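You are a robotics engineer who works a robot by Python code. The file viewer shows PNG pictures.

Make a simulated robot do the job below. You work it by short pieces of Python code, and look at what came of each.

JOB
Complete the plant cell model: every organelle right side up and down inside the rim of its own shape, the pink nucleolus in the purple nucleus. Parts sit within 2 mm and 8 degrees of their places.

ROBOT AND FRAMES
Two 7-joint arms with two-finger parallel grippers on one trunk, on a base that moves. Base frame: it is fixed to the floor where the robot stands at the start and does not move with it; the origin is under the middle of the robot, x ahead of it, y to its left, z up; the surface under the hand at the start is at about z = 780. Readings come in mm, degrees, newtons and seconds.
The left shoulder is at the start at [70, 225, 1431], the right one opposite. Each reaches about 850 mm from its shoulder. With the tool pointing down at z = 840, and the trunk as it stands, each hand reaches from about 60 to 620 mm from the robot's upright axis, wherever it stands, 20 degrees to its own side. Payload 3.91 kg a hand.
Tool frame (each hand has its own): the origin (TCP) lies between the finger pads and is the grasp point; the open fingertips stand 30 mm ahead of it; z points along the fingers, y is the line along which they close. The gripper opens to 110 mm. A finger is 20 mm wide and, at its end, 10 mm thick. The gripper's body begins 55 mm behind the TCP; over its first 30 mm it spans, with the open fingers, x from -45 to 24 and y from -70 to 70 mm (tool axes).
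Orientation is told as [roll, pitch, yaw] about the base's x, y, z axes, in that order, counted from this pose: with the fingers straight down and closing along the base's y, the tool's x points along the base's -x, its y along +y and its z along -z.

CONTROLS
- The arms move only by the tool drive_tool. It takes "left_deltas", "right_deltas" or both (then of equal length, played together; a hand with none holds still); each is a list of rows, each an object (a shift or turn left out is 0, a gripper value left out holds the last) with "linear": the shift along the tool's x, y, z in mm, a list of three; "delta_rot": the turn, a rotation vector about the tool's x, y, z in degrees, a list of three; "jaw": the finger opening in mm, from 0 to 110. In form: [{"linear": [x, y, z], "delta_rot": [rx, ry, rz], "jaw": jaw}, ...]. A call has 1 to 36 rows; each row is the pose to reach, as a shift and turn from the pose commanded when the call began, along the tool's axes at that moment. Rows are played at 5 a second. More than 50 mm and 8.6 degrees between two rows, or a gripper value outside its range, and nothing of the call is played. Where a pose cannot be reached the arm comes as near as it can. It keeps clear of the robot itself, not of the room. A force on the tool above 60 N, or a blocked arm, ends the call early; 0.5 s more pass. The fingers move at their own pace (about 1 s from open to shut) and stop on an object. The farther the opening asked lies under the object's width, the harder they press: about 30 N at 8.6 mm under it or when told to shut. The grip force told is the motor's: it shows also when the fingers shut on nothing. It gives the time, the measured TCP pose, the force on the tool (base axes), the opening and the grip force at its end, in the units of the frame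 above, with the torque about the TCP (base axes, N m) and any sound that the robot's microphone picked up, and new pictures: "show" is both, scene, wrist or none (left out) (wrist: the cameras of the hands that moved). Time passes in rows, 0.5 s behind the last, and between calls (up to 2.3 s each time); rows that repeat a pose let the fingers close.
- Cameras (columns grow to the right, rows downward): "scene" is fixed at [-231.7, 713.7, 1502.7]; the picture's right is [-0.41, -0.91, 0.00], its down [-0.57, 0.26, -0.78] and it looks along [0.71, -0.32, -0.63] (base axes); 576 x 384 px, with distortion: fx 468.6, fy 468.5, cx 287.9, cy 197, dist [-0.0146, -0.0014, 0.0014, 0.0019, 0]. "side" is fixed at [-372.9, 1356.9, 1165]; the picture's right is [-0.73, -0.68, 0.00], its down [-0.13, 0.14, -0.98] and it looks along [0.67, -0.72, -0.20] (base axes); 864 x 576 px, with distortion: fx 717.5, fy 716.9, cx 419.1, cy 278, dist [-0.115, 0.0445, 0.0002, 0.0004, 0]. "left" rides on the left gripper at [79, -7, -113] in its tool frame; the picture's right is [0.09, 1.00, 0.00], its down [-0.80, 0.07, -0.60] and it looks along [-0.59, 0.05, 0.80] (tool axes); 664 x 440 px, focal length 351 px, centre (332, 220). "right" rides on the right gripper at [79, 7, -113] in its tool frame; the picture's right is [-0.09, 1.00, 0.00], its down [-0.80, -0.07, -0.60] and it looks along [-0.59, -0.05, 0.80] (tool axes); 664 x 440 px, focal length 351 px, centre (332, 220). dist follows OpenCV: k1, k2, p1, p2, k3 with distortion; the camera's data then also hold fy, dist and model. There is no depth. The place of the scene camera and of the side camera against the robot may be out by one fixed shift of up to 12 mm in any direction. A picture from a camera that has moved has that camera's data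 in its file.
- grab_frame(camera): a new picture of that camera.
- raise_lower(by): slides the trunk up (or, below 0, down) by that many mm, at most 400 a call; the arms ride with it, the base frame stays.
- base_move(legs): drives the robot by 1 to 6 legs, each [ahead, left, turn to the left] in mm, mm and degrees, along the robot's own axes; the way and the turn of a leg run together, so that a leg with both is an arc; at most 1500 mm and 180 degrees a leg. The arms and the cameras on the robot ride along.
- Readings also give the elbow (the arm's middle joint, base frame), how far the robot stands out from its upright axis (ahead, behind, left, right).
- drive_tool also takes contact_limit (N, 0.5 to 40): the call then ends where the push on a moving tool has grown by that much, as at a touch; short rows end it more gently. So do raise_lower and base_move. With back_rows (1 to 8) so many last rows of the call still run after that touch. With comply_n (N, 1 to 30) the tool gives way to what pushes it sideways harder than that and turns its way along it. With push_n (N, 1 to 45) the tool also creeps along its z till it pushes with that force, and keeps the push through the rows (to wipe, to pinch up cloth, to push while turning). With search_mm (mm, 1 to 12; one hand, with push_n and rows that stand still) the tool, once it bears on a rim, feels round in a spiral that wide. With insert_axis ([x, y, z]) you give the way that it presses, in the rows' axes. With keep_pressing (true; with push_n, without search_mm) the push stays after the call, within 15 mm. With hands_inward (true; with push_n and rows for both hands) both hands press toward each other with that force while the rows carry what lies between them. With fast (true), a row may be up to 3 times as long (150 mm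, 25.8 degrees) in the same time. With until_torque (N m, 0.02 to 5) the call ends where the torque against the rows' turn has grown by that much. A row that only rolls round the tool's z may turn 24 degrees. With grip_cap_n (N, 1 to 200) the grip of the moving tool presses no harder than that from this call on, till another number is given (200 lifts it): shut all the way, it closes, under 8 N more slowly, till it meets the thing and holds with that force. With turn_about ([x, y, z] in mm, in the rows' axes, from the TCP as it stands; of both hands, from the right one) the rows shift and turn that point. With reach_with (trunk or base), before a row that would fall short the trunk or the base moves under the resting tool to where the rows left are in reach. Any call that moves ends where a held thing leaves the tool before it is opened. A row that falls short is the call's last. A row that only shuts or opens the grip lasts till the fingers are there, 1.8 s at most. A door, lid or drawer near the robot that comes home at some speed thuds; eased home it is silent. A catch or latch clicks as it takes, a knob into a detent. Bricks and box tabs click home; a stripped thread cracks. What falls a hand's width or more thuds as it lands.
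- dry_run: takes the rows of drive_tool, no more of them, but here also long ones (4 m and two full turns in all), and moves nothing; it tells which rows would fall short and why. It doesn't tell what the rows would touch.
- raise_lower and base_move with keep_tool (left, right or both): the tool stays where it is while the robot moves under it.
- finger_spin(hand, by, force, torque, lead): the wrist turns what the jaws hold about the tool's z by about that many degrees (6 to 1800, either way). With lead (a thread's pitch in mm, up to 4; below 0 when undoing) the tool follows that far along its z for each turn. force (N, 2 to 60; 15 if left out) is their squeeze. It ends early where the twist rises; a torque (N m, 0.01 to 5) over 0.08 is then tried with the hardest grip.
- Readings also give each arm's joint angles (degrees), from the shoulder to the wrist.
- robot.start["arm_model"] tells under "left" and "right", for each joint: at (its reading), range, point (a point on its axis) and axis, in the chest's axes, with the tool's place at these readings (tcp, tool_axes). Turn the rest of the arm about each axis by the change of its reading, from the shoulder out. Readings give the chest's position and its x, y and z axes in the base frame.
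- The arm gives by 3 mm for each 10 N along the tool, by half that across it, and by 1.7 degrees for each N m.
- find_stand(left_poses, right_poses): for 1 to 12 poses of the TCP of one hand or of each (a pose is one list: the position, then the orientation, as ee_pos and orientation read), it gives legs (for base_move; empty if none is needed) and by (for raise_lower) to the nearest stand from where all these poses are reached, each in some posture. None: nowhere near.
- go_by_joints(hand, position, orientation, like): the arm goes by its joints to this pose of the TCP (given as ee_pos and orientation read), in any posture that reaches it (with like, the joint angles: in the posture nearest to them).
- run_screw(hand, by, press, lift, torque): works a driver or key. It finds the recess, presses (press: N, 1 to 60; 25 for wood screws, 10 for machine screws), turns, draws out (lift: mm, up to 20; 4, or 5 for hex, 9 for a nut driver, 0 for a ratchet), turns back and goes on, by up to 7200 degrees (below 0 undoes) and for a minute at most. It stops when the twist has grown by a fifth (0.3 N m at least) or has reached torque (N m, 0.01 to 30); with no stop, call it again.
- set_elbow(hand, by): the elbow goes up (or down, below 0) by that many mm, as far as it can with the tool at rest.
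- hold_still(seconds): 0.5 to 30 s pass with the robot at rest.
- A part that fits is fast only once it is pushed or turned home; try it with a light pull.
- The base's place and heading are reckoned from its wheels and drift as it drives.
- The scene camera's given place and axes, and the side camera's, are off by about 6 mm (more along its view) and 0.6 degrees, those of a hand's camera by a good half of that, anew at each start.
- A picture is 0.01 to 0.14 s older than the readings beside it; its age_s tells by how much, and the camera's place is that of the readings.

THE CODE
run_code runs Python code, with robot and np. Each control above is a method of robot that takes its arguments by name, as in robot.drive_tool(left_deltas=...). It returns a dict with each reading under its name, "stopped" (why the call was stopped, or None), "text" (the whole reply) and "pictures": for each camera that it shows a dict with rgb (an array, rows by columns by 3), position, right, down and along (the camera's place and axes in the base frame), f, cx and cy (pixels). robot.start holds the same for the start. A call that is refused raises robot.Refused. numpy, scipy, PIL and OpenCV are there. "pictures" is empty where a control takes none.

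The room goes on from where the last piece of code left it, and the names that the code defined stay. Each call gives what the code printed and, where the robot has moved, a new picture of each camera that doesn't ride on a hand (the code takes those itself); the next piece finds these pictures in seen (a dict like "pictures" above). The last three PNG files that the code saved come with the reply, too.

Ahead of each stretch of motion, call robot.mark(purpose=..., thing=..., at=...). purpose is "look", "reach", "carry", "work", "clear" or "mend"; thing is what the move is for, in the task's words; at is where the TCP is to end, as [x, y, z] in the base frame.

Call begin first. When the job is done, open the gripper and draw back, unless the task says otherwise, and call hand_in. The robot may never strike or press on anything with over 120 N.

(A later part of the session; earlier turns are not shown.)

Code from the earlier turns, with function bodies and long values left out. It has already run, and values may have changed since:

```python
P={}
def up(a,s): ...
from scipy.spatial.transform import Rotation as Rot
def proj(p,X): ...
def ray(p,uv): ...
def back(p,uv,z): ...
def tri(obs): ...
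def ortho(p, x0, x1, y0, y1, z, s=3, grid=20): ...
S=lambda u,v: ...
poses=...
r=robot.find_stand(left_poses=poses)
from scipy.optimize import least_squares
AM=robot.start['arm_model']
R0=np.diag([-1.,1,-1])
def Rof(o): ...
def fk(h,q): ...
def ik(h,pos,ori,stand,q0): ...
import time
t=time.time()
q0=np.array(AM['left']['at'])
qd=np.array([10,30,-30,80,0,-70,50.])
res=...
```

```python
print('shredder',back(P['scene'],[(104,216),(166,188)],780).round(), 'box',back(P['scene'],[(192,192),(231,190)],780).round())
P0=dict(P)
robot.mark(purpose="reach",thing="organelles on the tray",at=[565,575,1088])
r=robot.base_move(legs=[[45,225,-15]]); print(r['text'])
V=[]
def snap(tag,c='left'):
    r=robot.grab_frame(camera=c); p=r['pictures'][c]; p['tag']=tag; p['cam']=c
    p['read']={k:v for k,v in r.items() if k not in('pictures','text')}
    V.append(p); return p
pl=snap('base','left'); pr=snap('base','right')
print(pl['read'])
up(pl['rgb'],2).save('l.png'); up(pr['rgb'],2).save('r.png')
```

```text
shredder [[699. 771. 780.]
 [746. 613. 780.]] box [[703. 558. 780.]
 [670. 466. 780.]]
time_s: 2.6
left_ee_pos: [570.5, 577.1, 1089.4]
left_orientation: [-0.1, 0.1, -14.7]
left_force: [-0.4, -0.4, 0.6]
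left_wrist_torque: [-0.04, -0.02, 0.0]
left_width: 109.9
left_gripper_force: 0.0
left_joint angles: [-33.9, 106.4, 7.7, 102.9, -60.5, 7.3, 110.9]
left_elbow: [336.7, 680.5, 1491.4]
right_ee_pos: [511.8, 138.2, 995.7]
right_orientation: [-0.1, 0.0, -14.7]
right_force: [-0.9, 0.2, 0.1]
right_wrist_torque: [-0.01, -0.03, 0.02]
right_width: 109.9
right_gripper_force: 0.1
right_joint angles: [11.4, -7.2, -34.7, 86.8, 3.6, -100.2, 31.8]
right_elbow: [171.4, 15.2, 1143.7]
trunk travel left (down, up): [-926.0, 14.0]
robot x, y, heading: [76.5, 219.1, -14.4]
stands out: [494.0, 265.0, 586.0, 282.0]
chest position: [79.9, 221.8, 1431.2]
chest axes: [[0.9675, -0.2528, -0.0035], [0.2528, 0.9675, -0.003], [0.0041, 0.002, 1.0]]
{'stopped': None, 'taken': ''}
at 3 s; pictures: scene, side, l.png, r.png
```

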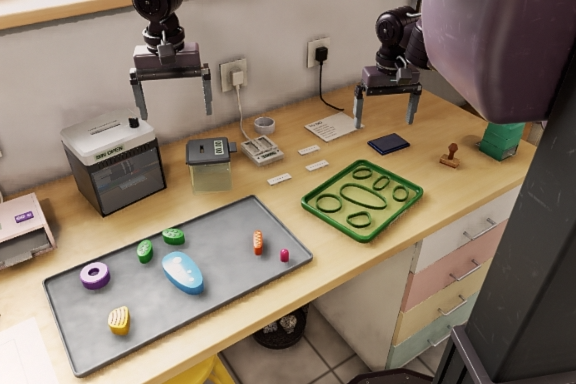

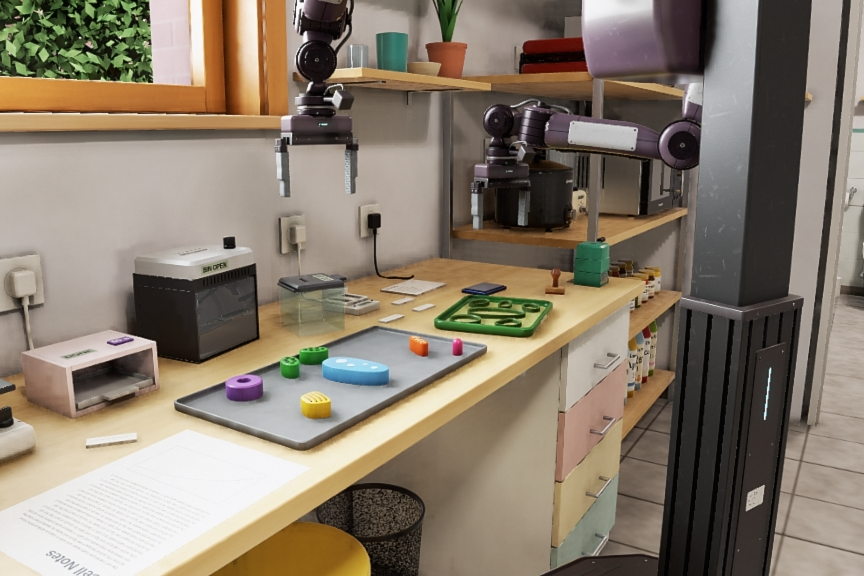

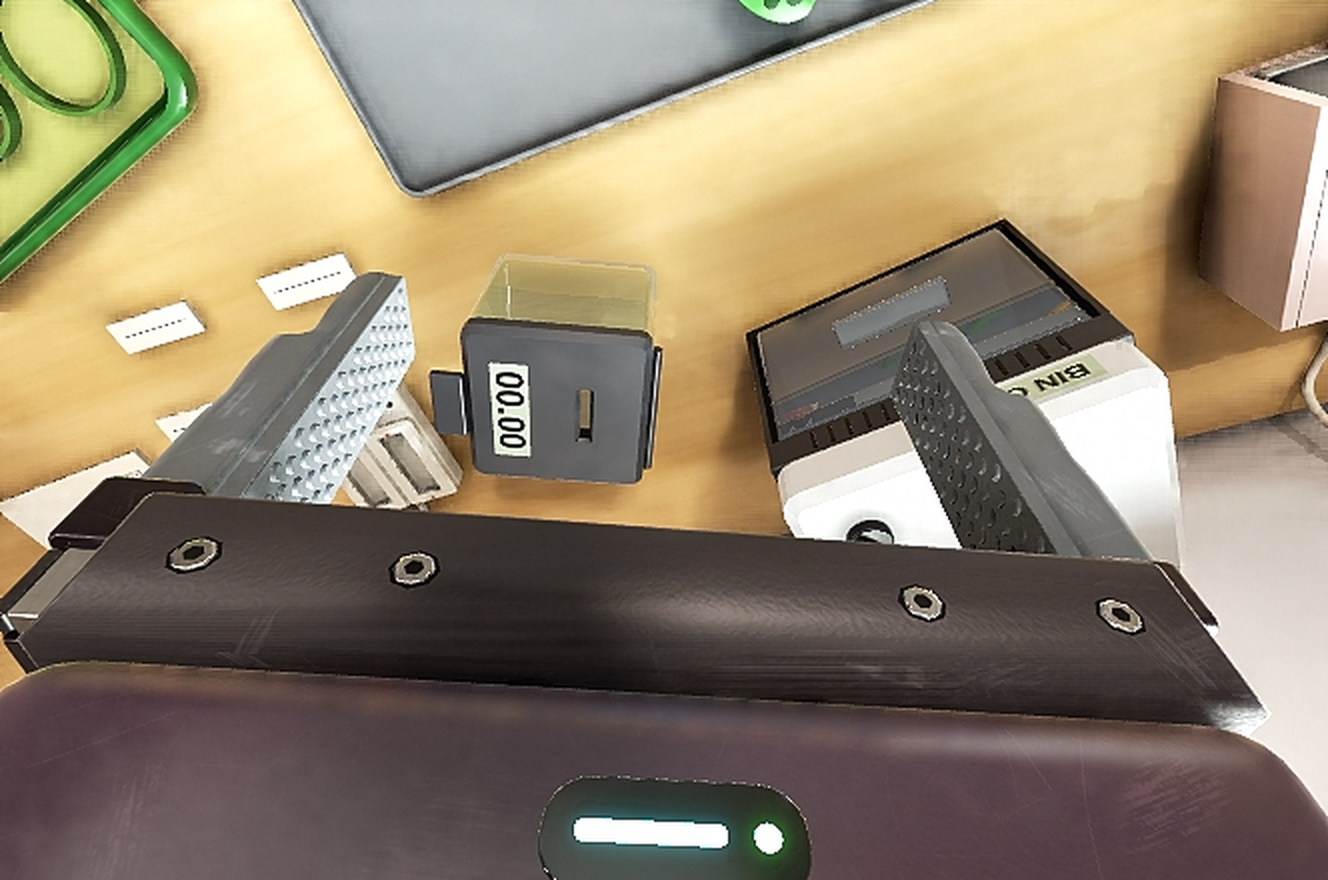

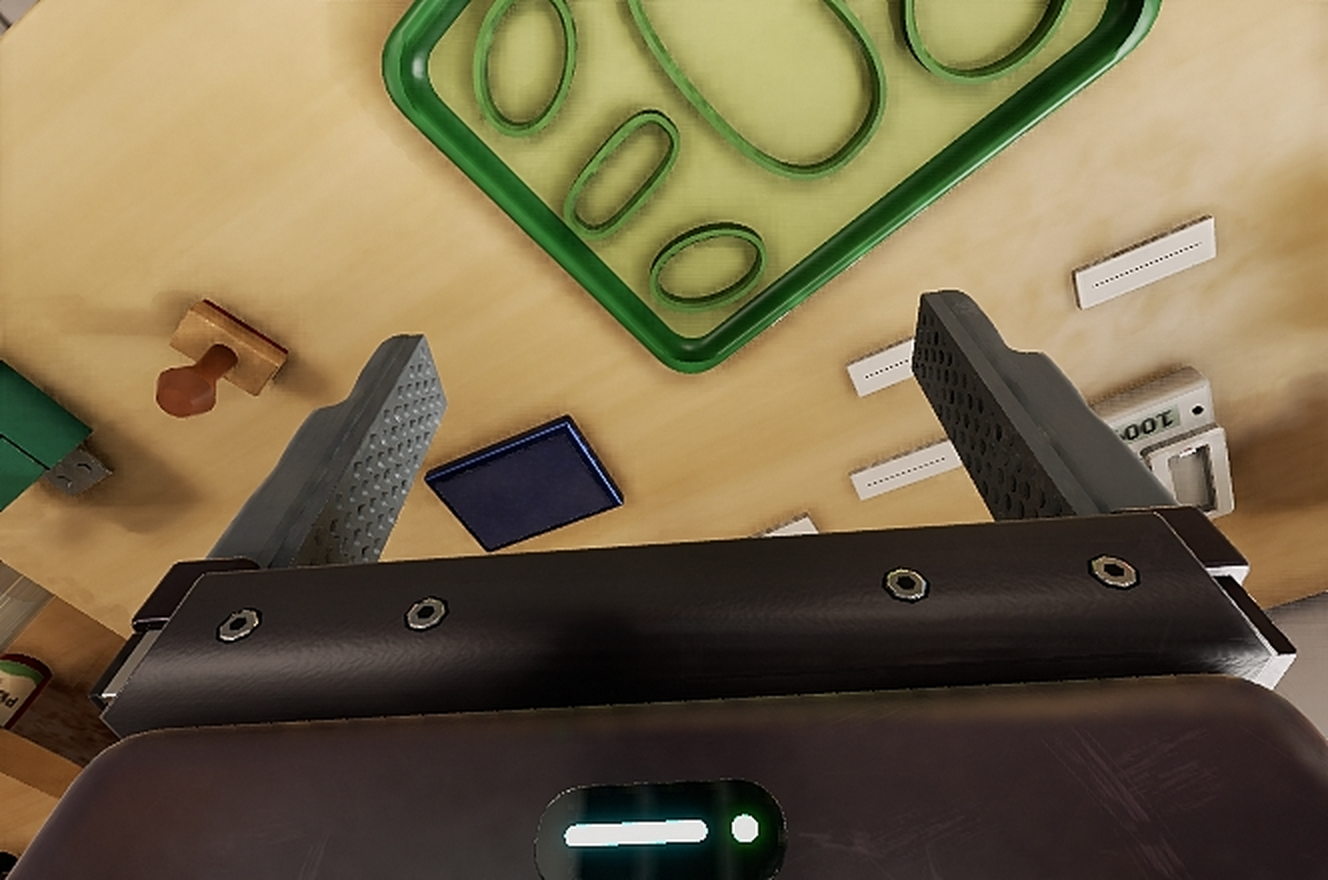

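```python
robot.mark(purpose="reach",thing="organelles on the tray",at=[570,577,999])
r=robot.raise_lower(by=-90); print(r['text']); LAST=r
pl=snap('low','left'); pr=snap('low','right')
for p in V: print(p['tag'],p['cam'],p['position'],p['right'],p['along'])
up(pr['rgb'],2).save('r.png')
ortho(pr,420,620,30,340,792,4,20).save('o.png')
```

```text
time_s: 4.2
left_ee_pos: [570.1, 575.6, 999.7]
left_orientation: [-0.1, 0.1, -14.7]
left_force: [-0.4, -0.1, -0.2]
left_wrist_torque: [-0.01, -0.02, 0.01]
left_width: 109.9
left_gripper_force: 0.2
left_joint angles: [-33.8, 106.5, 7.7, 102.9, -60.6, 7.5, 110.9]
left_elbow: [334.1, 678.4, 1401.6]
right_ee_pos: [511.0, 137.3, 907.8]
right_orientation: [-0.1, 0.0, -14.7]
right_force: [-0.6, -0.6, 0.2]
right_wrist_torque: [-0.03, 0.02, -0.01]
right_width: 109.9
right_gripper_force: 0.1
right_joint angles: [11.5, -7.3, -34.7, 86.8, 3.5, -100.3, 31.9]
right_elbow: [171.0, 13.3, 1052.3]
trunk travel left (down, up): [-836.0, 104.0]
robot x, y, heading: [76.5, 219.1, -14.4]
stands out: [493.0, 265.0, 584.0, 283.0]
chest position: [79.7, 221.3, 1340.5]
chest axes: [[0.9675, -0.2529, -0.0029], [0.2529, 0.9675, -0.0023], [0.0033, 0.0015, 1.0]]
base left [ 492.3  591.7 1201.6] [ 0.1666  0.986  -0.0033] [ 0.5834 -0.1012 -0.8058]
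base right [ 437.6  164.2 1108.5] [ 0.337   0.9415 -0.0028] [ 0.5573 -0.2018 -0.8054]
low left [ 492.8  590.5 1112.7] [ 0.1655  0.9862 -0.0021] [ 0.5842 -0.0998 -0.8054]
low right [ 437.8  164.5 1019.9] [ 0.3362  0.9418 -0.0016] [ 0.5587 -0.2008 -0.8046]
at 4 s; pictures: scene, side, r.png, o.png
```

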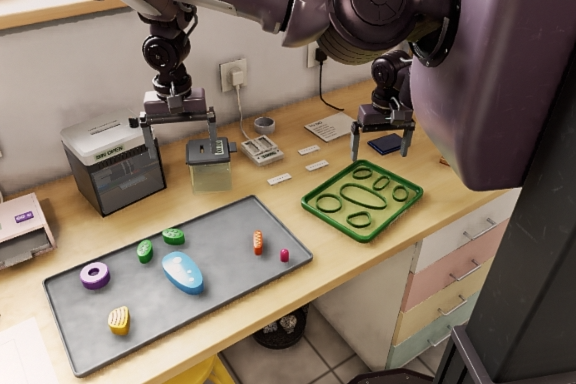

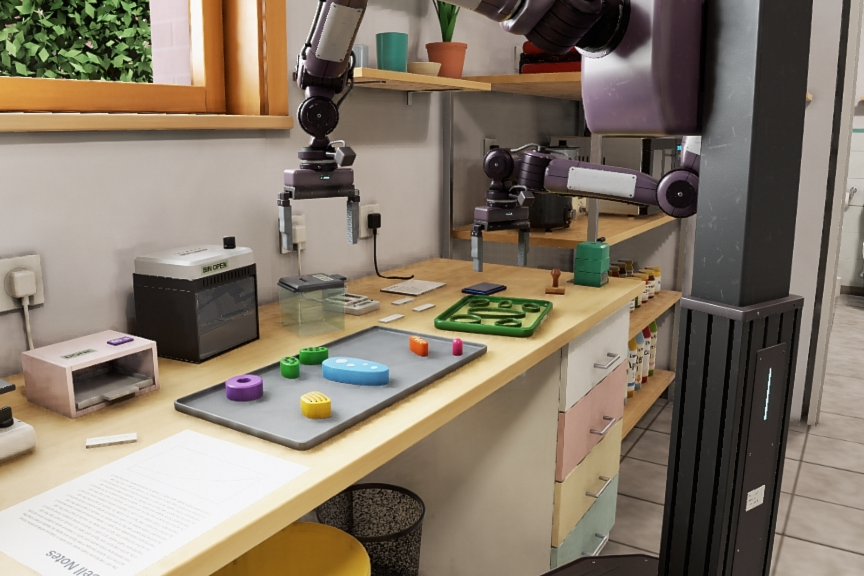

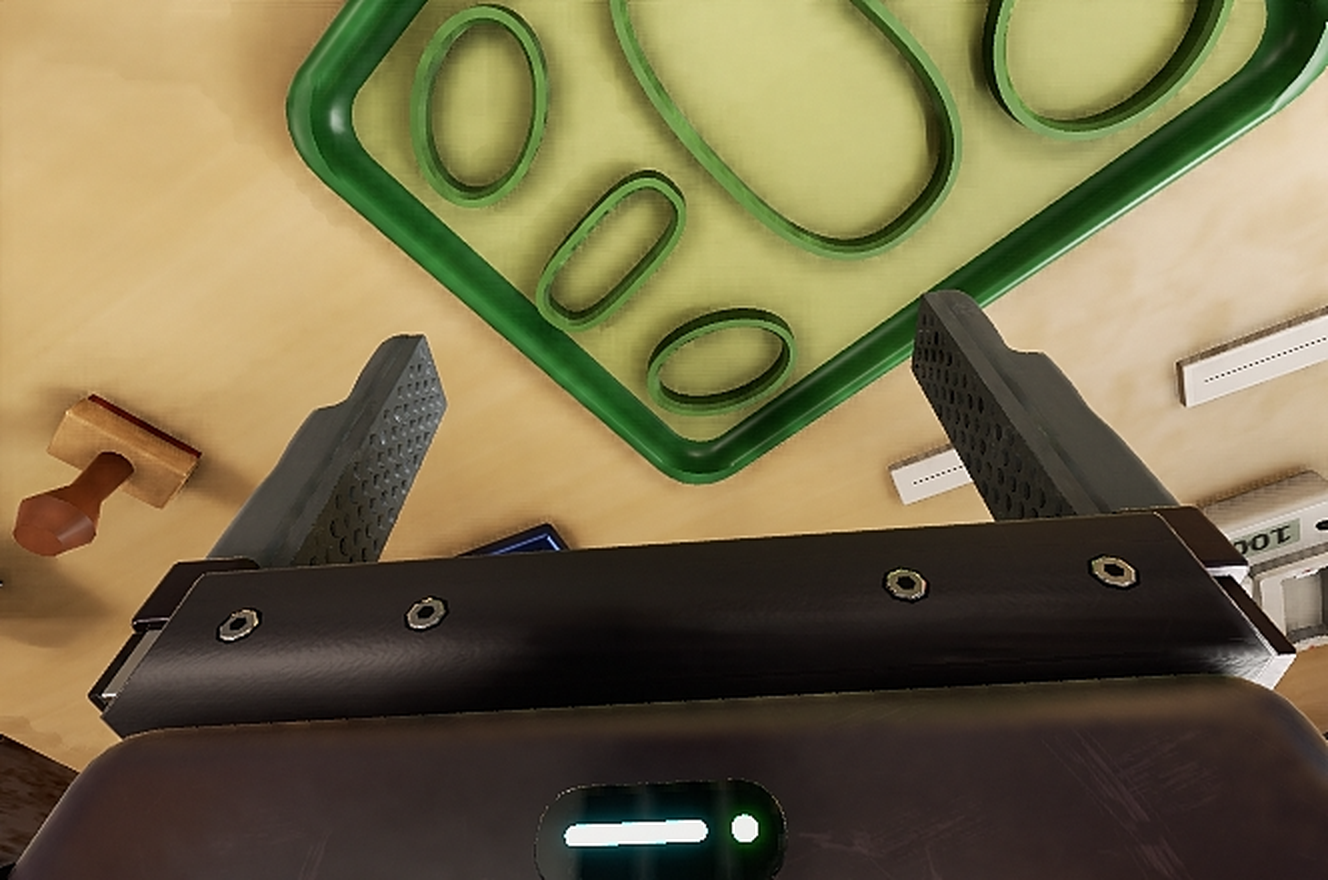

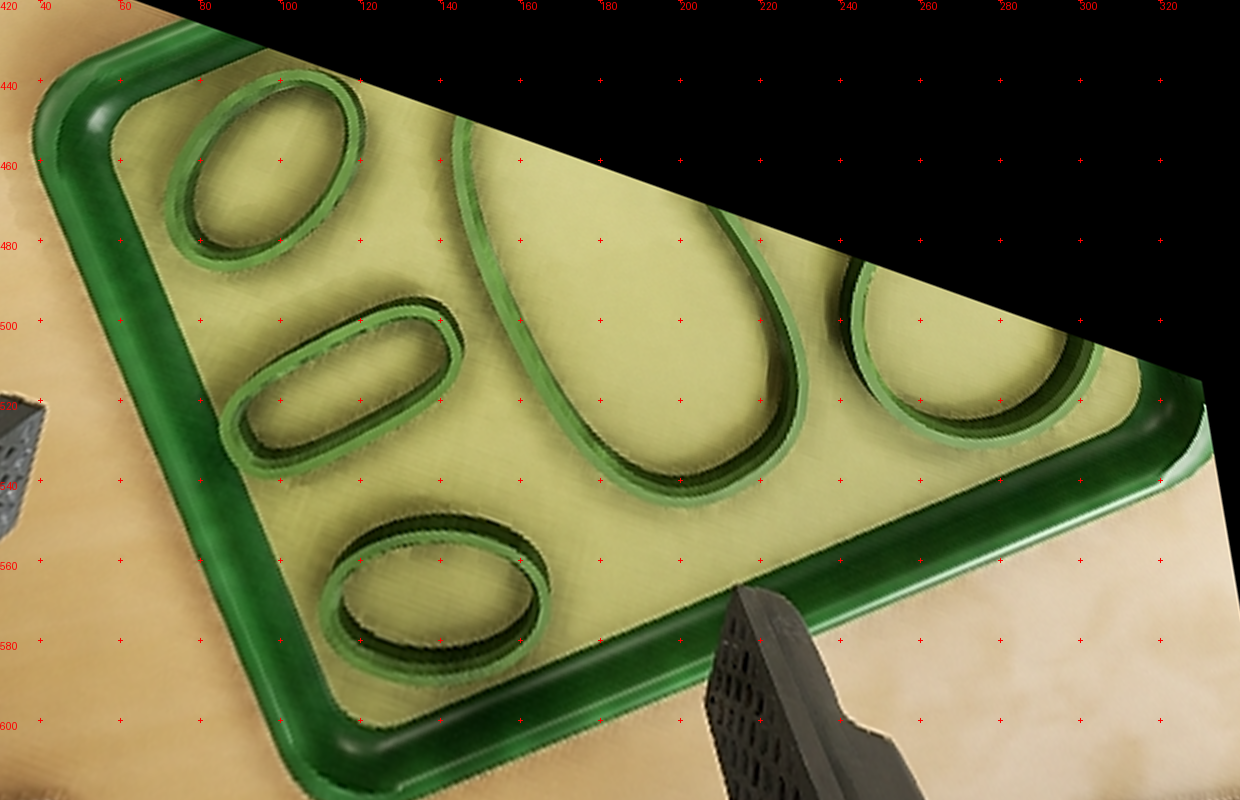

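```python
from scipy.interpolate import PchipInterpolator
CMD={'left':np.array([570.4,576.2,999.5,-0.1,0.1,-14.7]),'right':np.array([511.8,137.6,907.0,-0.1,0.0,-14.7])}
JAW={'left':110.,'right':110.}
def path(h,wps,step=40,rstep=7.5,n=None,blend=30,start=None):
    pts=[(CMD[h] if start is None else np.array(start,float)).copy()]+[np.array(w,float) for w in wps]
    dense=[pts[0]]
    for i in range(1,len(pts)-1):
        a,b,c=pts[i-1],pts[i],pts[i+1]
        la=np.linalg.norm((b-a)[:3]); lc=np.linalg.norm((c-b)[:3])
        p0=b+(a-b)*min(blend/max(la,1e-6),0.5); p2=b+(c-b)*min(blend/max(lc,1e-6),0.5)
        for t in np.linspace(0,1,12): dense.append((1-t)**2*p0+2*t*(1-t)*b+t*t*p2)
    dense.append(pts[-1]); D=np.array(dense)
    dd=np.diff(D,axis=0); c=np.maximum(np.linalg.norm(dd[:,:3],axis=1)/step,np.linalg.norm(dd[:,3:],axis=1)/rstep)+1e-9
    s=np.r_[0,np.cumsum(c)]
    if n is None: n=int(np.ceil(s[-1]+2))
    w=np.minimum(np.minimum(np.arange(1,n+1),np.arange(n,0,-1))/3,1); u=np.cumsum(w)/w.sum()*s[-1]
    return np.stack([np.interp(u,s,D[:,k]) for k in range(6)],1)
def rows(h,poses,jaw=None):
    c=CMD[h]; R=Rof(c[3:]); out=[]
    for i,p in enumerate(poses):
        d={'linear':(R.T@(np.array(p[:3])-c[:3])).tolist(),'delta_rot':np.degrees(Rot.from_matrix(R.T@Rof(p[3:])).as_rotvec()).tolist()}
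        if jaw is not None:
            j=jaw[i] if hasattr(jaw,'__len__') else jaw
            if j is not None: d['jaw']=float(j)
        out.append(d)
    return out
LOG=[]
def brief(r,h='left'):
    print('t',r['time_s'],'stopped',r['stopped'],'pos',r[h+'_ee_pos'],r[h+'_orientation'],'cmd',CMD[h].round(1).tolist(),'F',r[h+'_force'],'T',r[h+'_wrist_torque'],'w',r[h+'_width'],r[h+'_gripper_force'],'q',r[h+'_joint angles'],'chest',r['chest position'])
    known=('time_s','left_','right_','trunk travel','robot x','stands out','chest')
    for l in r['text'].splitlines():
        if not l.startswith(known) or 'mean' in l: print('   >',l)
def play(poses,jaw=None,h='left',**kw):
    global LAST
    r=robot.drive_tool(**{h+'_deltas':rows(h,poses,jaw)},**kw); LAST=r
    if r['stopped'] is None: CMD[h]=np.array(poses[-1],float)
    else: CMD[h]=np.r_[r[h+'_ee_pos'],r[h+'_orientation']]
    LOG.append((CMD[h].copy(),r)); brief(r,h); return r
def snap(tag,c='left'):
    r=robot.grab_frame(camera=c); p=r['pictures'][c]; p['tag']=tag; p['cam']=c; p['cmd']=CMD[c].copy()
    p['ee']=np.r_[LAST[c+'_ee_pos'],LAST[c+'_orientation']]; p['q']=LAST[c+'_joint angles']; p['w']=LAST[c+'_width']
    V.append(p); return p
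print(robot.dry_run(left_deltas=rows('left',[[412,635,900,0,0,14],[412,635,825,0,0,14],[412,635,880,0,0,14],[483,184,880,0,0,24],[483,184,825,0,0,24],[483,184,880,0,0,24],[430,468,880,0,0,-18],[512,112,880,0,0,-64],[512,112,825,0,0,-64],[522,622,880,0,0,45],[567,139,880,0,0,95],[567,139,825,0,0,95]]))['text'])
print(robot.dry_run(right_deltas=rows('right',[[490,90,970,0,0,-14.7],[400,-140,1000,0,0,-14.7]]))['text'])
```

```text
left hand would fall short: row 4, 5, 6, 7, 8, 9, 10, 11, 12 (row 4: joint 5, 7 at its end (1 is at the shoulder); short by 136.0 mm and 3.0 degrees; the last pose is in reach with the trunk moved by -350.0 mm; with reach_with the robot looks for a place from which the rows are in reach)
right hand would fall short: row 1, 2 (row 1: the arm would meet the robot's body; short by 9.0 mm and 0.0 degrees; another posture of the arm reaches the last pose; with reach_with the robot looks for a place from which the rows are in reach)
at 4 s; pictures: scene, side
```

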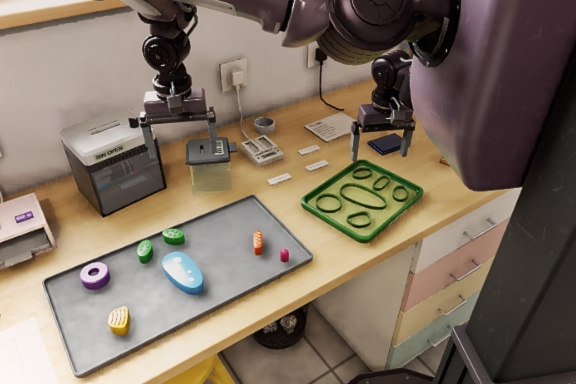

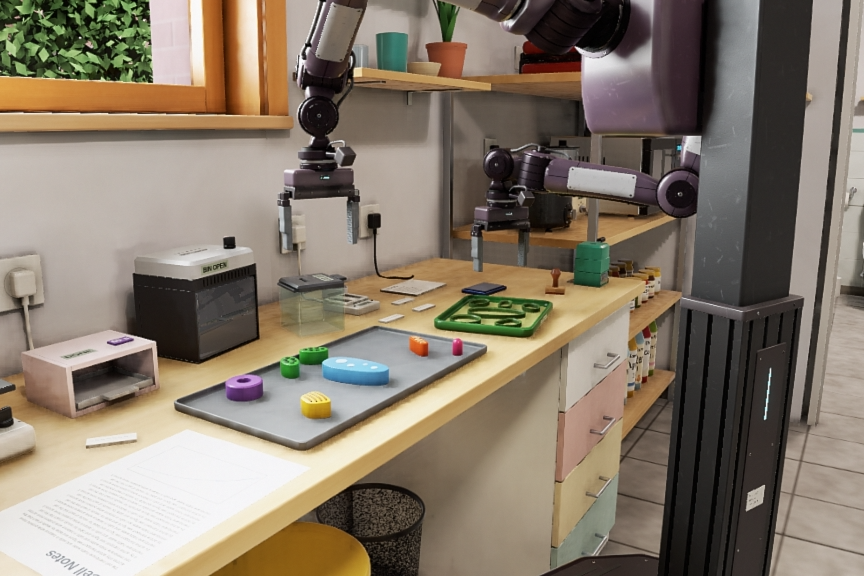

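```python
for tg in [[[420,-140,930,0,0,-14.7]],[[420,-140,950,0,0,-30]],[[400,-160,950,0,0,-45]],[[380,-170,930,0,0,-14.7]],[[470,-140,960,0,0,-14.7]]]:
    print(tg,robot.dry_run(right_deltas=rows('right',tg))['text'])
print('stamp',tri([(V[1],(186/2,390/2)),(V[3],(55/2,522/2)),(P0['side'],(556,271))]))
print('sharp',tri([(P0['scene'],(505,119)),(P0['side'],(592,245))]))
ST=(79.8,221.5,-14.65,1340.5)
rg=np.array(AM['left']['range']); mid=rg.mean(1); half=(rg[:,1]-rg[:,0])/2
def track(q,pose_list,gain=0.0):
    Rb=Rot.from_euler('z',ST[2],degrees=True).as_matrix(); out=[]; q=np.array(q,float)
    for a,b in zip(pose_list[:-1],pose_list[1:]):
        worst=0;mm=999
        for t in np.linspace(0,1,13)[1:]:
            ps=np.array(a)*(1-t)+np.array(b)*t
            p=Rb.T@(ps[:3]-[ST[0],ST[1],ST[3]]); R=Rb.T@Rof(ps[3:]); qp=q.copy()
            def f(q):
                pp,RR,_=fk('left',q); return np.r_[pp-p,200*Rot.from_matrix(RR@R.T).as_rotvec(),0.1*(q-qp),gain*((q-mid)/half)**3]
            s=least_squares(f,np.clip(q,rg[:,0]+.01,rg[:,1]-.01),bounds=(rg[:,0],rg[:,1]),max_nfev=15); q=s.x
            worst=max(worst,np.linalg.norm(s.fun[:6])); mm=min(mm,np.min(half-abs(q-mid)))
        el=Rb@fk('left',q)[2][3]+[ST[0],ST[1],ST[3]]
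        print(b,q.round(),'err',round(worst,1),'margin',round(mm),'elbow',el.round())
    return q
q,e,m=ik('left',[483,184,860],[0,0,24],ST,qd); print(q.round(),e,m)
seq=[[483,184,860,0,0,24],[412,635,860,0,0,14],[483,184,860,0,0,24],[430,468,860,0,0,-18],[512,112,860,0,0,-64],[500,692,860,0,0,-20],[457,92,860,0,0,-42],[522,622,860,0,0,45],[567,139,860,0,0,95],[345,772,860,0,0,-10],[410,233,860,0,0,90],[478,795,860,0,0,20],[495,270,860,0,0,20]]
track(q,seq,0); print(); track(q,seq,1.0)
```

```text
[[420, -140, 930, 0, 0, -14.7]] right hand would fall short: row 1 (row 1: the arm would meet the robot's body; short by 206.0 mm and 0.0 degrees; another posture of the arm reaches the last pose; with reach_with the robot looks for a place from which the rows are in reach)
[[420, -140, 950, 0, 0, -30]] right hand would fall short: row 1 (row 1: the arm would meet the robot's body; short by 170.0 mm and 9.0 degrees; another posture of the arm reaches the last pose; with reach_with the robot looks for a place from which the rows are in reach)
[[400, -160, 950, 0, 0, -45]] right hand would fall short: row 1 (row 1: the arm would meet the robot's body; short by 103.0 mm and 10.0 degrees; another posture of the arm reaches the last pose; with reach_with the robot looks for a place from which the rows are in reach)
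[[380, -170, 930, 0, 0, -14.7]] right hand would fall short: row 1 (row 1: the arm would meet the robot's body; short by 236.0 mm and 0.0 degrees; another posture of the arm reaches the last pose; with reach_with the robot looks for a place from which the rows are in reach)
[[470, -140, 960, 0, 0, -14.7]] right hand would fall short: row 1 (row 1: the arm would meet the robot's body; short by 202.0 mm and 0.0 degrees; another posture of the arm reaches the last pose; with reach_with the robot looks for a place from which the rows are in reach)
stamp (array([522.89480843, -89.80950741, 845.1735664 ]), [array([ 2.3, -0.7]), array([-4.6,  2.1]), array([-0.2,  0.4])])
sharp (array([ 520.22413613, -247.1227048 ,  892.88289922]), [array([0.9, 0.8]), array([-1.2, -0.5])])
[ -0.   2. -31.  96.  24. -95.  46.] 0.003614662951123985 20.063774390808362
[412, 635, 860, 0, 0, 14] [ -8. -13.  58. 109.   4. -94. -34.] err 0.1 margin 8 elbow [ 157.  381. 1046.]
[483, 184, 860, 0, 0, 24] [ -0.   2. -32.  96.  25. -95.  46.] err 0.1 margin 8 elbow [ 216.  418. 1041.]
[430, 468, 860, 0, 0, -18] [-26. -13.  25. 119.  -3. -90. -28.] err 0.1 margin 10 elbow [  78.  392. 1068.]
[512, 112, 860, 0, 0, -64] [ 10.  -6. -27.  82.  -9. -93. -13.] err 0.1 margin 14 elbow [ 255.  364. 1051.]
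[500, 692, 860, 0, 0, -20] [  3.   4.  60.  89. -12. -94. -53.] err 0.1 margin 15 elbow [ 235.  449. 1044.]
[457, 92, 860, 0, 0, -42] [  5.  -4. -37.  87.   0. -94.  10.] err 0.1 margin 14 elbow [ 234.  375. 1046.]
[522, 622, 860, 0, 0, 45] [ -1.   1.  42.  94.  17. -95.   0.] err 0.1 margin 19 elbow [ 216.  436. 1042.]
[567, 139, 860, 0, 0, 95] [ 19. -11. -28.  69.  53. -90.  86.] err 0.1 margin 12 elbow [ 291.  329. 1070.]
[345, 772, 860, 0, 0, -10] [  0.   0.  84.  94.  -7. -95. -72.] err 0.2 margin 7 elbow [ 210.  439. 1042.]
[410, 233, 860, 0, 0, 90] [ -8.  14. -43. 108.  56. -95.  93.] err 0.3 margin 0 elbow [ 188.  482. 1048.]
[478, 795, 860, 0, 0, 20] [  6.  16.  67.  74.   3. -91. -36.] err 0.2 margin 14 elbow [ 264.  505. 1061.]
[495, 270, 860, 0, 0, 20] [ -8.   4. -19. 103.  24. -95.  30.] err 0.1 margin 16 elbow [ 184.  442. 1042.]

[412, 635, 860, 0, 0, 14] [ -8. -13.  57. 109.   5. -94. -35.] err 0.1 margin 8 elbow [ 157.  381. 1046.]
[483, 184, 860, 0, 0, 24] [ -0.   2. -32.  96.  27. -95.  44.] err 0.1 margin 8 elbow [ 217.  418. 1041.]
[430, 468, 860, 0, 0, -18] [-26. -12.  24. 119.  -0. -90. -30.] err 0.1 margin 11 elbow [  78.  394. 1068.]
[512, 112, 860, 0, 0, -64] [ 10.  -6. -28.  82.  -6. -93. -15.] err 0.1 margin 14 elbow [ 255.  365. 1051.]
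[500, 692, 860, 0, 0, -20] [  3.   4.  59.  89.  -8. -94. -56.] err 0.1 margin 16 elbow [ 234.  449. 1044.]
[457, 92, 860, 0, 0, -42] [  6.  -4. -38.  87.   5. -94.   6.] err 0.1 margin 14 elbow [ 235.  375. 1046.]
[522, 622, 860, 0, 0, 45] [ -1.   2.  41.  94.  22. -95.  -3.] err 0.1 margin 20 elbow [ 217.  439. 1042.]
[567, 139, 860, 0, 0, 95] [ 19. -11. -28.  68.  57. -90.  83.] err 0.1 margin 12 elbow [ 292.  325. 1071.]
[345, 772, 860, 0, 0, -10] [  0.   0.  83.  94.  -4. -95. -75.] err 0.2 margin 8 elbow [ 208.  439. 1042.]
[410, 233, 860, 0, 0, 90] [ -7.  14. -44. 108.  60. -96.  91.] err 0.3 margin 1 elbow [ 193.  482. 1047.]
[478, 795, 860, 0, 0, 20] [  7.  16.  66.  74.   6. -91. -38.] err 0.2 margin 15 elbow [ 264.  505. 1061.]
[495, 270, 860, 0, 0, 20] [ -7.   5. -20. 103.  28. -95.  27.] err 0.1 margin 17 elbow [ 187.  443. 1042.]
at 4 s; pictures: scene, side
```

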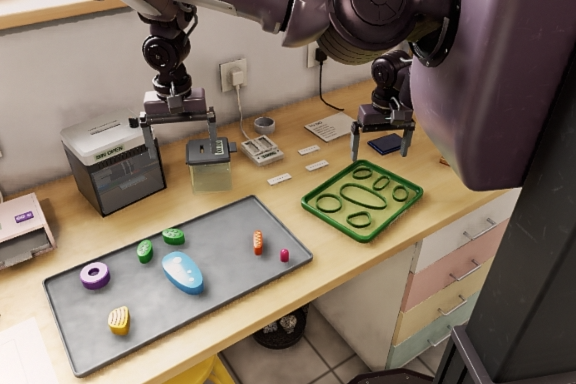

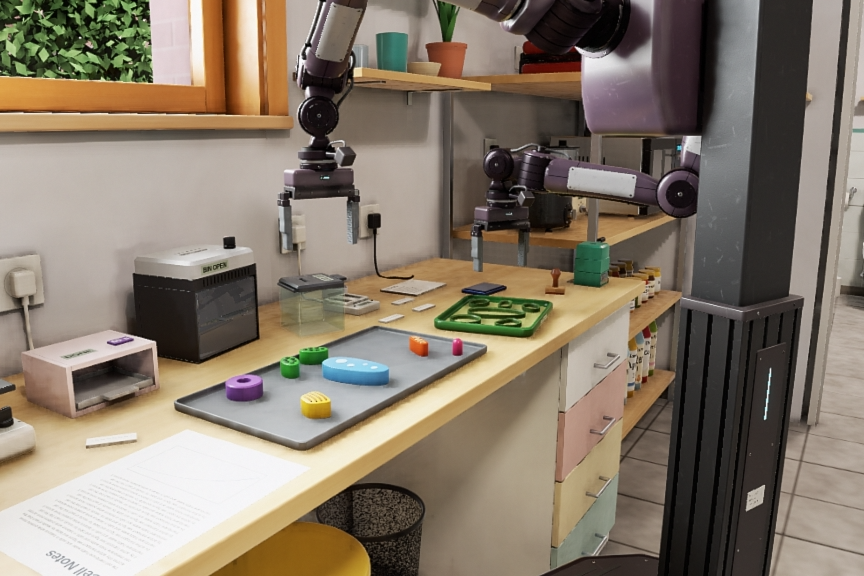

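```python
c=CMD['right']
import re
def dr(h,tg): 
    t=robot.dry_run(**{h+'_deltas':rows(h,tg)})['text']; return t.replace('; with reach_with the robot looks for a place from which the rows are in reach','')
for d in [[0,0,150,0,0,0],[0,0,0,0,30,0],[0,0,0,0,-30,0],[0,-280,0,0,0,0],[0,-280,-100,0,0,0],[-150,0,0,0,0,0],[0,-280,0,0,0,-45],[0,-280,0,0,-30,0],[0,0,0,0,0,90],[0,0,0,0,0,-90],[-60,-300,30,0,0,-60],[-100,-300,40,0,0,-50],[-100,-300,40,0,-20,-45]]:
    print(d,dr('right',[c+np.array(d)]))
```

```text
[0, 0, 150, 0, 0, 0] right hand would fall short: row 1 (row 1: the arm would meet the robot's body; short by 84.0 mm and 0.0 degrees; another posture of the arm reaches the last pose)
[0, 0, 0, 0, 30, 0] right hand would fall short: row 1 (row 1: the arm would meet the robot's body; short by 0.0 mm and 30.0 degrees; another posture of the arm reaches the last pose)
[0, 0, 0, 0, -30, 0] every row is in reach
[0, -280, 0, 0, 0, 0] right hand would fall short: row 1 (row 1: the arm would meet the robot's body; short by 173.0 mm and 0.0 degrees; another posture of the arm reaches the last pose)
[0, -280, -100, 0, 0, 0] every row is in reach
[-150, 0, 0, 0, 0, 0] every row is in reach
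[0, -280, 0, 0, 0, -45] every row is in reach
[0, -280, 0, 0, -30, 0] every row is in reach
[0, 0, 0, 0, 0, 90] right hand would fall short: row 1 (row 1: the arm would meet the robot's body; short by 0.0 mm and 76.0 degrees; another posture of the arm reaches the last pose)
[0, 0, 0, 0, 0, -90] every row is in reach
[-60, -300, 30, 0, 0, -60] every row is in reach
[-100, -300, 40, 0, 0, -50] every row is in reach
[-100, -300, 40, 0, -20, -45] every row is in reach
at 4 s; pictures: scene, side
```

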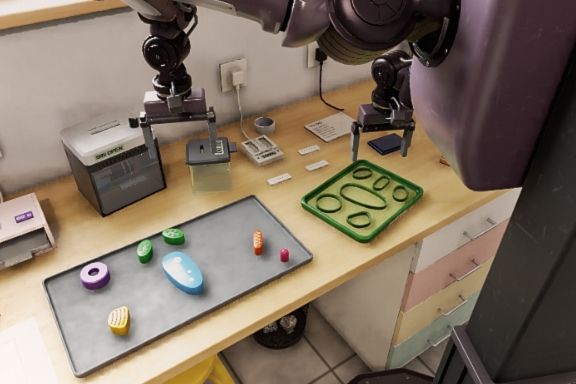

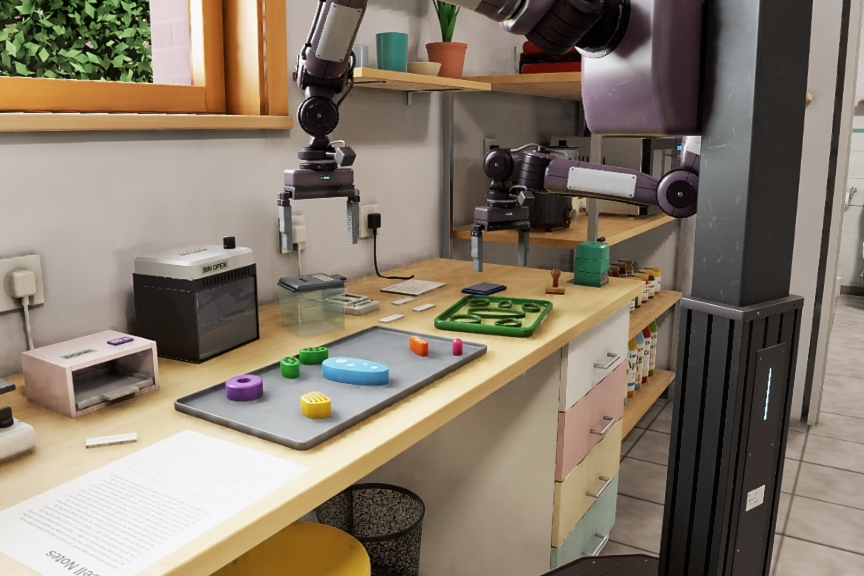

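```python
def ikq(pos,ori,j,val,q0):
    Rb=Rot.from_euler('z',ST[2],degrees=True).as_matrix()
    p=Rb.T@(np.array(pos)-[ST[0],ST[1],ST[3]]); R=Rb.T@Rof(ori)
    def f(q):
        pp,RR,_=fk('left',q); return np.r_[pp-p,200*Rot.from_matrix(RR@R.T).as_rotvec(),q[j]-val]
    s=least_squares(f,q0,bounds=(rg[:,0],rg[:,1])); return s.x,np.linalg.norm(s.fun)
q=np.array([-8,-13,58,109,4,-94,-34.])
FAM={}
for v in [0,10,20,30,40,50,60]:
    q,e=ikq([412,635,880],[0,0,14],1,v,q); FAM[v]=q; print(v,q.round(),round(e,2))
for v in [20,35]:
    print(v); track(FAM[v],[[412,635,880,0,0,14]]+seq[2:],0)
```

```text
0 [ -15.   -0.   39.  107.   60. -101.  -69.] 0.0
10 [ -18.   10.   31.  103.   84. -108.  -82.] 0.04
20 [ -19.   12.   29.  103.   84. -110.  -80.] 8.9
30 [ -20.   14.   27.  102.   84. -111.  -78.] 17.81
40 [ -21.   16.   26.  102.   84. -113.  -76.] 26.76
50 [ -21.   18.   25.  102.   84. -114.  -75.] 35.75
60 [ -22.   19.   23.  102.   84. -115.  -73.] 44.79
20
[483, 184, 860, 0, 0, 24] [ 10.   3. -44.  87.  77. -99.   6.] err 0.1 margin 0 elbow [ 262.  403. 1048.]
[430, 468, 860, 0, 0, -18] [-24.  -0.   7. 115.  61. -93. -71.] err 0.1 margin 8 elbow [ 103.  447. 1058.]
[512, 112, 860, 0, 0, -64] [ 12.  -7. -37.  78.  43. -93. -55.] err 0.1 margin 16 elbow [ 264.  350. 1056.]
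[500, 692, 860, 0, 0, -20] [  3.   7.  47.  86.  41. -95. -94.] err 0.1 margin 19 elbow [ 240.  464. 1047.]
[457, 92, 860, 0, 0, -42] [ 10.  -6. -48.  81.  52. -94. -32.] err 0.1 margin 17 elbow [ 251.  358. 1052.]
[522, 622, 860, 0, 0, 45] [  2.  10.  30.  85.  72. -98. -42.] err 0.1 margin 11 elbow [ 244.  470. 1049.]
[567, 139, 860, 0, 0, 95] [ 23. -18. -22.  60.  76. -82.  60.] err 0.1 margin 0 elbow [ 296.  289. 1088.]
[345, 772, 860, 0, 0, -10] [ -2.   1.  76.  93.  25. -95. -96.] err 0.2 margin 5 elbow [ 202.  447. 1042.]
[410, 233, 860, 0, 0, 90] [  -0.   16.  -52.  104.   80. -100.   78.] err 0.4 margin 4 elbow [ 227.  481. 1048.]
[478, 795, 860, 0, 0, 20] [  8.  17.  62.  72.  30. -91. -58.] err 0.3 margin 5 elbow [ 274.  508. 1064.]
[495, 270, 860, 0, 0, 20] [ -3.   7. -28.  99.  56. -97.   7.] err 0.1 margin 18 elbow [ 212.  447. 1042.]
35
Traceback (most recent call last):
  File "code11", line 13, in <module>
    print(v); track(FAM[v],[[412,635,880,0,0,14]]+seq[2:],0)
                    ~~~^^^
KeyError: 35
at 4 s; pictures: none, as the robot has not moved
```

```python
q=np.array([-8,-13,58,109,4,-94,-34.])
FAM={}
for v in [-10,-20,-30,-40,-50,-60,-65,-70,-75,-80]:
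    q,e=ikq([412,635,880],[0,0,14],4,v,q); FAM[v]=q; print(v,q.round(),round(e,2))
for v in [-90,-80,-70,-60,-50,-40,-30,-20]:
    q,e=ikq([412,635,880],[0,0,14],5,v,q); FAM[('q6',v)]=q; print(v,q.round(),round(e,2))
for v in [-40,-60,('q6',-70)]:
    print(v); track(FAM[v],[[412,635,880,0,0,14]]+seq[2:],0)
```

```text
-10 [ -6. -14.  63. 112. -10. -97. -25.] 0.0
-20 [ -4. -14.  66. 111. -20. -97. -19.] 0.0
-30 [ -1. -14.  70. 111. -30. -98. -12.] 0.0
-40 [  1. -14.  74. 110. -40. -99.  -6.] 0.0
-50 [   4.  -14.   78.  109.  -50. -100.    0.] 0.0
-60 [   8.  -13.   82.  107.  -60. -101.    6.] 0.0
-65 [   9.  -13.   84.  107.  -65. -102.    9.] 0.0
-70 [  11.  -12.   86.  106.  -70. -103.   12.] 0.0
-75 [  14.  -12.   88.  105.  -75. -105.   15.] 0.0
-80 [  16.  -11.   91.  104.  -80. -106.   18.] 0.0
-90 [ -8. -13.  59. 112.  -0. -96. -31.] 6.58
-80 [ -8. -14.  59. 112.  -0. -95. -31.] 15.99
-70 [ -9. -14.  59. 112.  -0. -94. -31.] 25.38
-60 [ -9. -15.  59. 113.  -0. -93. -31.] 34.77
-50 [ -9. -15.  59. 113.  -0. -91. -31.] 44.14
-40 [-10. -16.  59. 113.  -0. -90. -31.] 53.51
-30 [-10. -17.  59. 114.  -0. -89. -31.] 62.86
-20 [-10. -17.  59. 114.  -0. -87. -31.] 72.2
-40
[483, 184, 860, 0, 0, 24] [ -2.  -1. -19.  96. -23. -95.  80.] err 0.1 margin 3 elbow [ 204.  404. 1041.]
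[430, 468, 860, 0, 0, -18] [-17. -18.  41. 116. -55. -93.   7.] err 0.1 margin 5 elbow [ 114.  359. 1059.]
[512, 112, 860, 0, 0, -64] [ 14.  -8. -20.  76. -51. -93.  23.] err 0.1 margin 7 elbow [ 275.  353. 1058.]
[500, 692, 860, 0, 0, -20] [  7.   7.  69.  83. -56. -95. -18.] err 0.1 margin 12 elbow [ 257.  463. 1050.]
[457, 92, 860, 0, 0, -42] [  7.  -7. -27.  83. -44. -94.  44.] err 0.1 margin 10 elbow [ 242.  360. 1050.]
[522, 622, 860, 0, 0, 45] [  3.  -0.  54.  93. -29. -95.  35.] err 0.1 margin 14 elbow [ 228.  427. 1042.]
[567, 139, 860, 0, 0, 95] [ 15.  -7. -24.  75.  12. -92. 122.] err 0.1 margin 16 elbow [ 280.  355. 1059.]
[345, 772, 860, 0, 0, -10] [  4.   4.  95.  90. -52. -96. -38.] err 0.2 margin 4 elbow [ 230.  455. 1045.]
[410, 233, 860, 0, 0, 90] [-17.   0. -13. 110. -45. -94. 162.] err 4.4 margin 0 elbow [ 133.  435. 1049.]
[478, 795, 860, 0, 0, 20] [  4.  27.  72.  62. -69. -86.  29.] err 0.3 margin 5 elbow [ 261.  561. 1084.]
[495, 270, 860, 0, 0, 20] [ -3.  -9.   7.  97. -69. -99.  96.] err 0.1 margin 8 elbow [ 194.  378. 1044.]
-60
[483, 184, 860, 0, 0, 24] [ -0.  -4. -13.  93. -47. -96.  98.] err 0.2 margin 1 elbow [ 210.  389. 1043.]
[430, 468, 860, 0, 0, -18] [-10. -20.  49. 113. -76. -96.  21.] err 0.2 margin 3 elbow [ 143.  344. 1056.]
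[512, 112, 860, 0, 0, -64] [ 18.  -8. -18.  70. -71. -91.  41.] err 0.1 margin 4 elbow [ 297.  346. 1067.]
[500, 692, 860, 0, 0, -20] [  9.  10.  71.  79. -71. -95.  -5.] err 0.1 margin 4 elbow [ 268.  475. 1054.]
[457, 92, 860, 0, 0, -42] [ 10.  -9. -24.  79. -64. -94.  61.] err 0.1 margin 7 elbow [ 255.  348. 1055.]
[522, 622, 860, 0, 0, 45] [  5.   1.  59.  90. -49. -96.  50.] err 0.1 margin 12 elbow [ 242.  430. 1044.]
[567, 139, 860, 0, 0, 95] [ 15.  -6. -21.  76.  -6. -92. 137.] err 0.1 margin 17 elbow [ 281.  358. 1059.]
[345, 772, 860, 0, 0, -10] [  6.   8.  98.  86. -70. -97. -24.] err 0.3 margin 4 elbow [ 240.  470. 1048.]
[410, 233, 860, 0, 0, 90] [-17.   0. -13. 110. -46. -95. 163.] err 4.3 margin 0 elbow [ 133.  434. 1048.]
[478, 795, 860, 0, 0, 20] [  4.  27.  72.  61. -69. -86.  29.] err 0.3 margin 5 elbow [ 261.  561. 1084.]
[495, 270, 860, 0, 0, 20] [ -3.  -9.   7.  97. -70. -99.  97.] err 0.1 margin 8 elbow [ 194.  377. 1044.]
('q6', -70)
[483, 184, 860, 0, 0, 24] [ -1.   2. -30.  96.  17. -95.  51.] err 0.1 margin 7 elbow [ 212.  417. 1041.]
[430, 468, 860, 0, 0, -18] [-25. -14.  27. 118. -12. -90. -22.] err 0.1 margin 9 elbow [  81.  386. 1067.]
[512, 112, 860, 0, 0, -64] [ 10.  -6. -26.  81. -16. -93.  -7.] err 0.1 margin 12 elbow [ 257.  363. 1052.]
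[500, 692, 860, 0, 0, -20] [  4.   4.  61.  89. -19. -94. -48.] err 0.1 margin 15 elbow [ 238.  450. 1045.]
[457, 92, 860, 0, 0, -42] [  5.  -5. -35.  87.  -7. -94.  15.] err 0.1 margin 13 elbow [ 234.  374. 1046.]
[522, 622, 860, 0, 0, 45] [ -1.   1.  44.  94.  10. -95.   6.] err 0.1 margin 18 elbow [ 216.  433. 1042.]
[567, 139, 860, 0, 0, 95] [ 18. -10. -28.  70.  47. -91.  92.] err 0.1 margin 13 elbow [ 289.  335. 1067.]
[345, 772, 860, 0, 0, -10] [  1.   0.  86.  94. -14. -95. -67.] err 0.2 margin 7 elbow [ 212.  439. 1042.]
[410, 233, 860, 0, 0, 90] [ -9.  13. -42. 109.  54. -95.  95.] err 0.3 margin 0 elbow [ 186.  482. 1048.]
[478, 795, 860, 0, 0, 20] [  6.  16.  67.  74.   1. -91. -34.] err 0.2 margin 14 elbow [ 263.  505. 1061.]
[495, 270, 860, 0, 0, 20] [ -8.   4. -18. 103.  22. -95.  31.] err 0.1 margin 16 elbow [ 183.  441. 1042.]
at 4 s; pictures: none, as the robot has not moved
```

```python
q=np.array([-26,65,-12,94,-51,-25,106.])
for v in [-10,-20,-30,-40,-50,-60,-70]:
    q,e=ikq([412,635,880],[0,0,14],5,v,q); FAM[('o',v)]=q; print(v,q.round(),round(e,2))
for v in [-30,-55]:
    print(v); track(FAM[('o',v)],[[412,635,880,0,0,14]]+seq[2:],0)
for z in [880,900,920]:
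    print(z,ikq([412,635,z],[0,0,14],4,0,np.array([-8,-13,58,109,4,-94,-34.])))
```

```text
-10 [-66.  65.  35. 106. -61. -18. 110.] 8.23
-20 [-64.  63.  34. 107. -63. -20. 109.] 0.0
-30 [-49.  49.  34. 105. -76. -30. 102.] 0.0
-40 [-41.  40.  37. 103. -84. -38.  97.] 2.3
-50 [-40.  38.  38. 104. -84. -41.  96.] 10.93
-60 [-39.  35.  39. 104. -84. -44.  94.] 19.43
-70 [-37.  31.  40. 105. -84. -47.  90.] 27.76
-30
[483, 184, 860, 0, 0, 24] [ 35.  22. -59.  85. -84. -48. 172.] err 11.0 margin 0 elbow [ 392.  471. 1117.]
[430, 468, 860, 0, 0, -18] [ 25.  78. -68. 115. -55. -27. 113.] err 6.3 margin 0 elbow [ 313.  689. 1272.]
[512, 112, 860, 0, 0, -64] [ 53.  10. -77.  67. -79. -35.  90.] err 0.1 margin 3 elbow [ 443.  389. 1168.]
[500, 692, 860, 0, 0, -20] [ 28.  89. -72.  85. -46.   2.  82.] err 0.1 margin 4 elbow [ 293.  704. 1321.]
[457, 92, 860, 0, 0, -42] [ 50.   7. -79.  73. -81. -39. 121.] err 0.1 margin 2 elbow [ 431.  379. 1154.]
[522, 622, 860, 0, 0, 45] [ 25.  83. -62.  89. -53.  -6. 152.] err 0.1 margin 1 elbow [ 305.  697. 1295.]
[567, 139, 860, 0, 0, 95] [ 19.  -6. -14.  70. -47. -91. 172.] err 23.3 margin 0 elbow [ 304.  356. 1067.]
[345, 772, 860, 0, 0, -10] [  7.  11. 101.  82. -84. -99. -13.] err 0.3 margin 0 elbow [ 251.  484. 1052.]
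[410, 233, 860, 0, 0, 90] [-17.   0. -13. 110. -46. -95. 163.] err 4.3 margin 0 elbow [ 133.  434. 1048.]
[478, 795, 860, 0, 0, 20] [  4.  27.  72.  61. -69. -86.  29.] err 0.3 margin 5 elbow [ 261.  561. 1084.]
[495, 270, 860, 0, 0, 20] [ -3.  -9.   7.  97. -70. -99.  97.] err 0.1 margin 8 elbow [ 194.  377. 1044.]
-55
Traceback (most recent call last):
  File "code13", line 6, in <module>
    print(v); track(FAM[('o',v)],[[412,635,880,0,0,14]]+seq[2:],0)
                    ~~~^^^^^^^^^
KeyError: ('o', -55)
at 4 s; pictures: none, as the robot has not moved
```

```python
qa=np.array(LAST['left_joint angles']); qb,e=ikq([410,634,890],[0,0,14],4,10,np.array([-8,-13,58,109,4,-94,-34.])); print(qb)
Rb=Rot.from_euler('z',ST[2],degrees=True).as_matrix(); T=np.array([ST[0],ST[1],ST[3]])
for t in np.linspace(0,1,11):
    p,R,pts=fk('left',qa*(1-t)+qb*t); print(round(t,1),(Rb@p+T).round(),(Rb@R[:,2]).round(2),(Rb@pts[3]+T).round(),(Rb@pts[5]+T).round())
pr_=path('right',[[470,60,930,0,0,-30],[390,-165,945,0,0,-65]])
print(len(pr_),dr('right',pr_))
```

```text
[ -9.74790401 -11.65782789  55.60085688 113.37984105  10.
 -98.6416142  -37.63637895]
0.0 [ 566.  575. 1005.] [ 0.  0. -1.] [ 335.  680. 1404.] [ 566.  575. 1195.]
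0.1 [ 619.  549. 1010.] [ 0.28 -0.11 -0.95] [ 305.  700. 1357.] [ 566.  570. 1191.]
0.2 [ 669.  542. 1034.] [ 0.53 -0.14 -0.83] [ 276.  708. 1305.] [ 567.  568. 1193.]
0.3 [ 704.  560. 1068.] [ 0.73 -0.07 -0.68] [ 249.  702. 1253.] [ 566.  573. 1198.]
0.4 [ 718.  600. 1097.] [ 0.83  0.08 -0.55] [ 224.  684. 1202.] [ 561.  585. 1202.]
0.5 [ 707.  653. 1108.] [ 0.82  0.28 -0.5 ] [ 203.  655. 1154.] [ 550.  601. 1202.]
0.6 [ 670.  704. 1094.] [ 0.72  0.45 -0.53] [ 185.  614. 1113.] [ 533.  619. 1195.]
0.7 [ 613.  737. 1055.] [ 0.54  0.53 -0.65] [ 172.  565. 1080.] [ 510.  636. 1178.]
0.8 [545. 739. 999.] [ 0.34  0.49 -0.81] [ 162.  509. 1057.] [ 481.  646. 1152.]
0.9 [475. 704. 939.] [ 0.14  0.3  -0.94] [ 155.  448. 1045.] [ 447.  647. 1118.]
1.0 [410. 634. 890.] [-0.  0. -1.] [ 151.  387. 1046.] [ 410.  634. 1080.]
11 every row is in reach
at 4 s; pictures: scene, side
```

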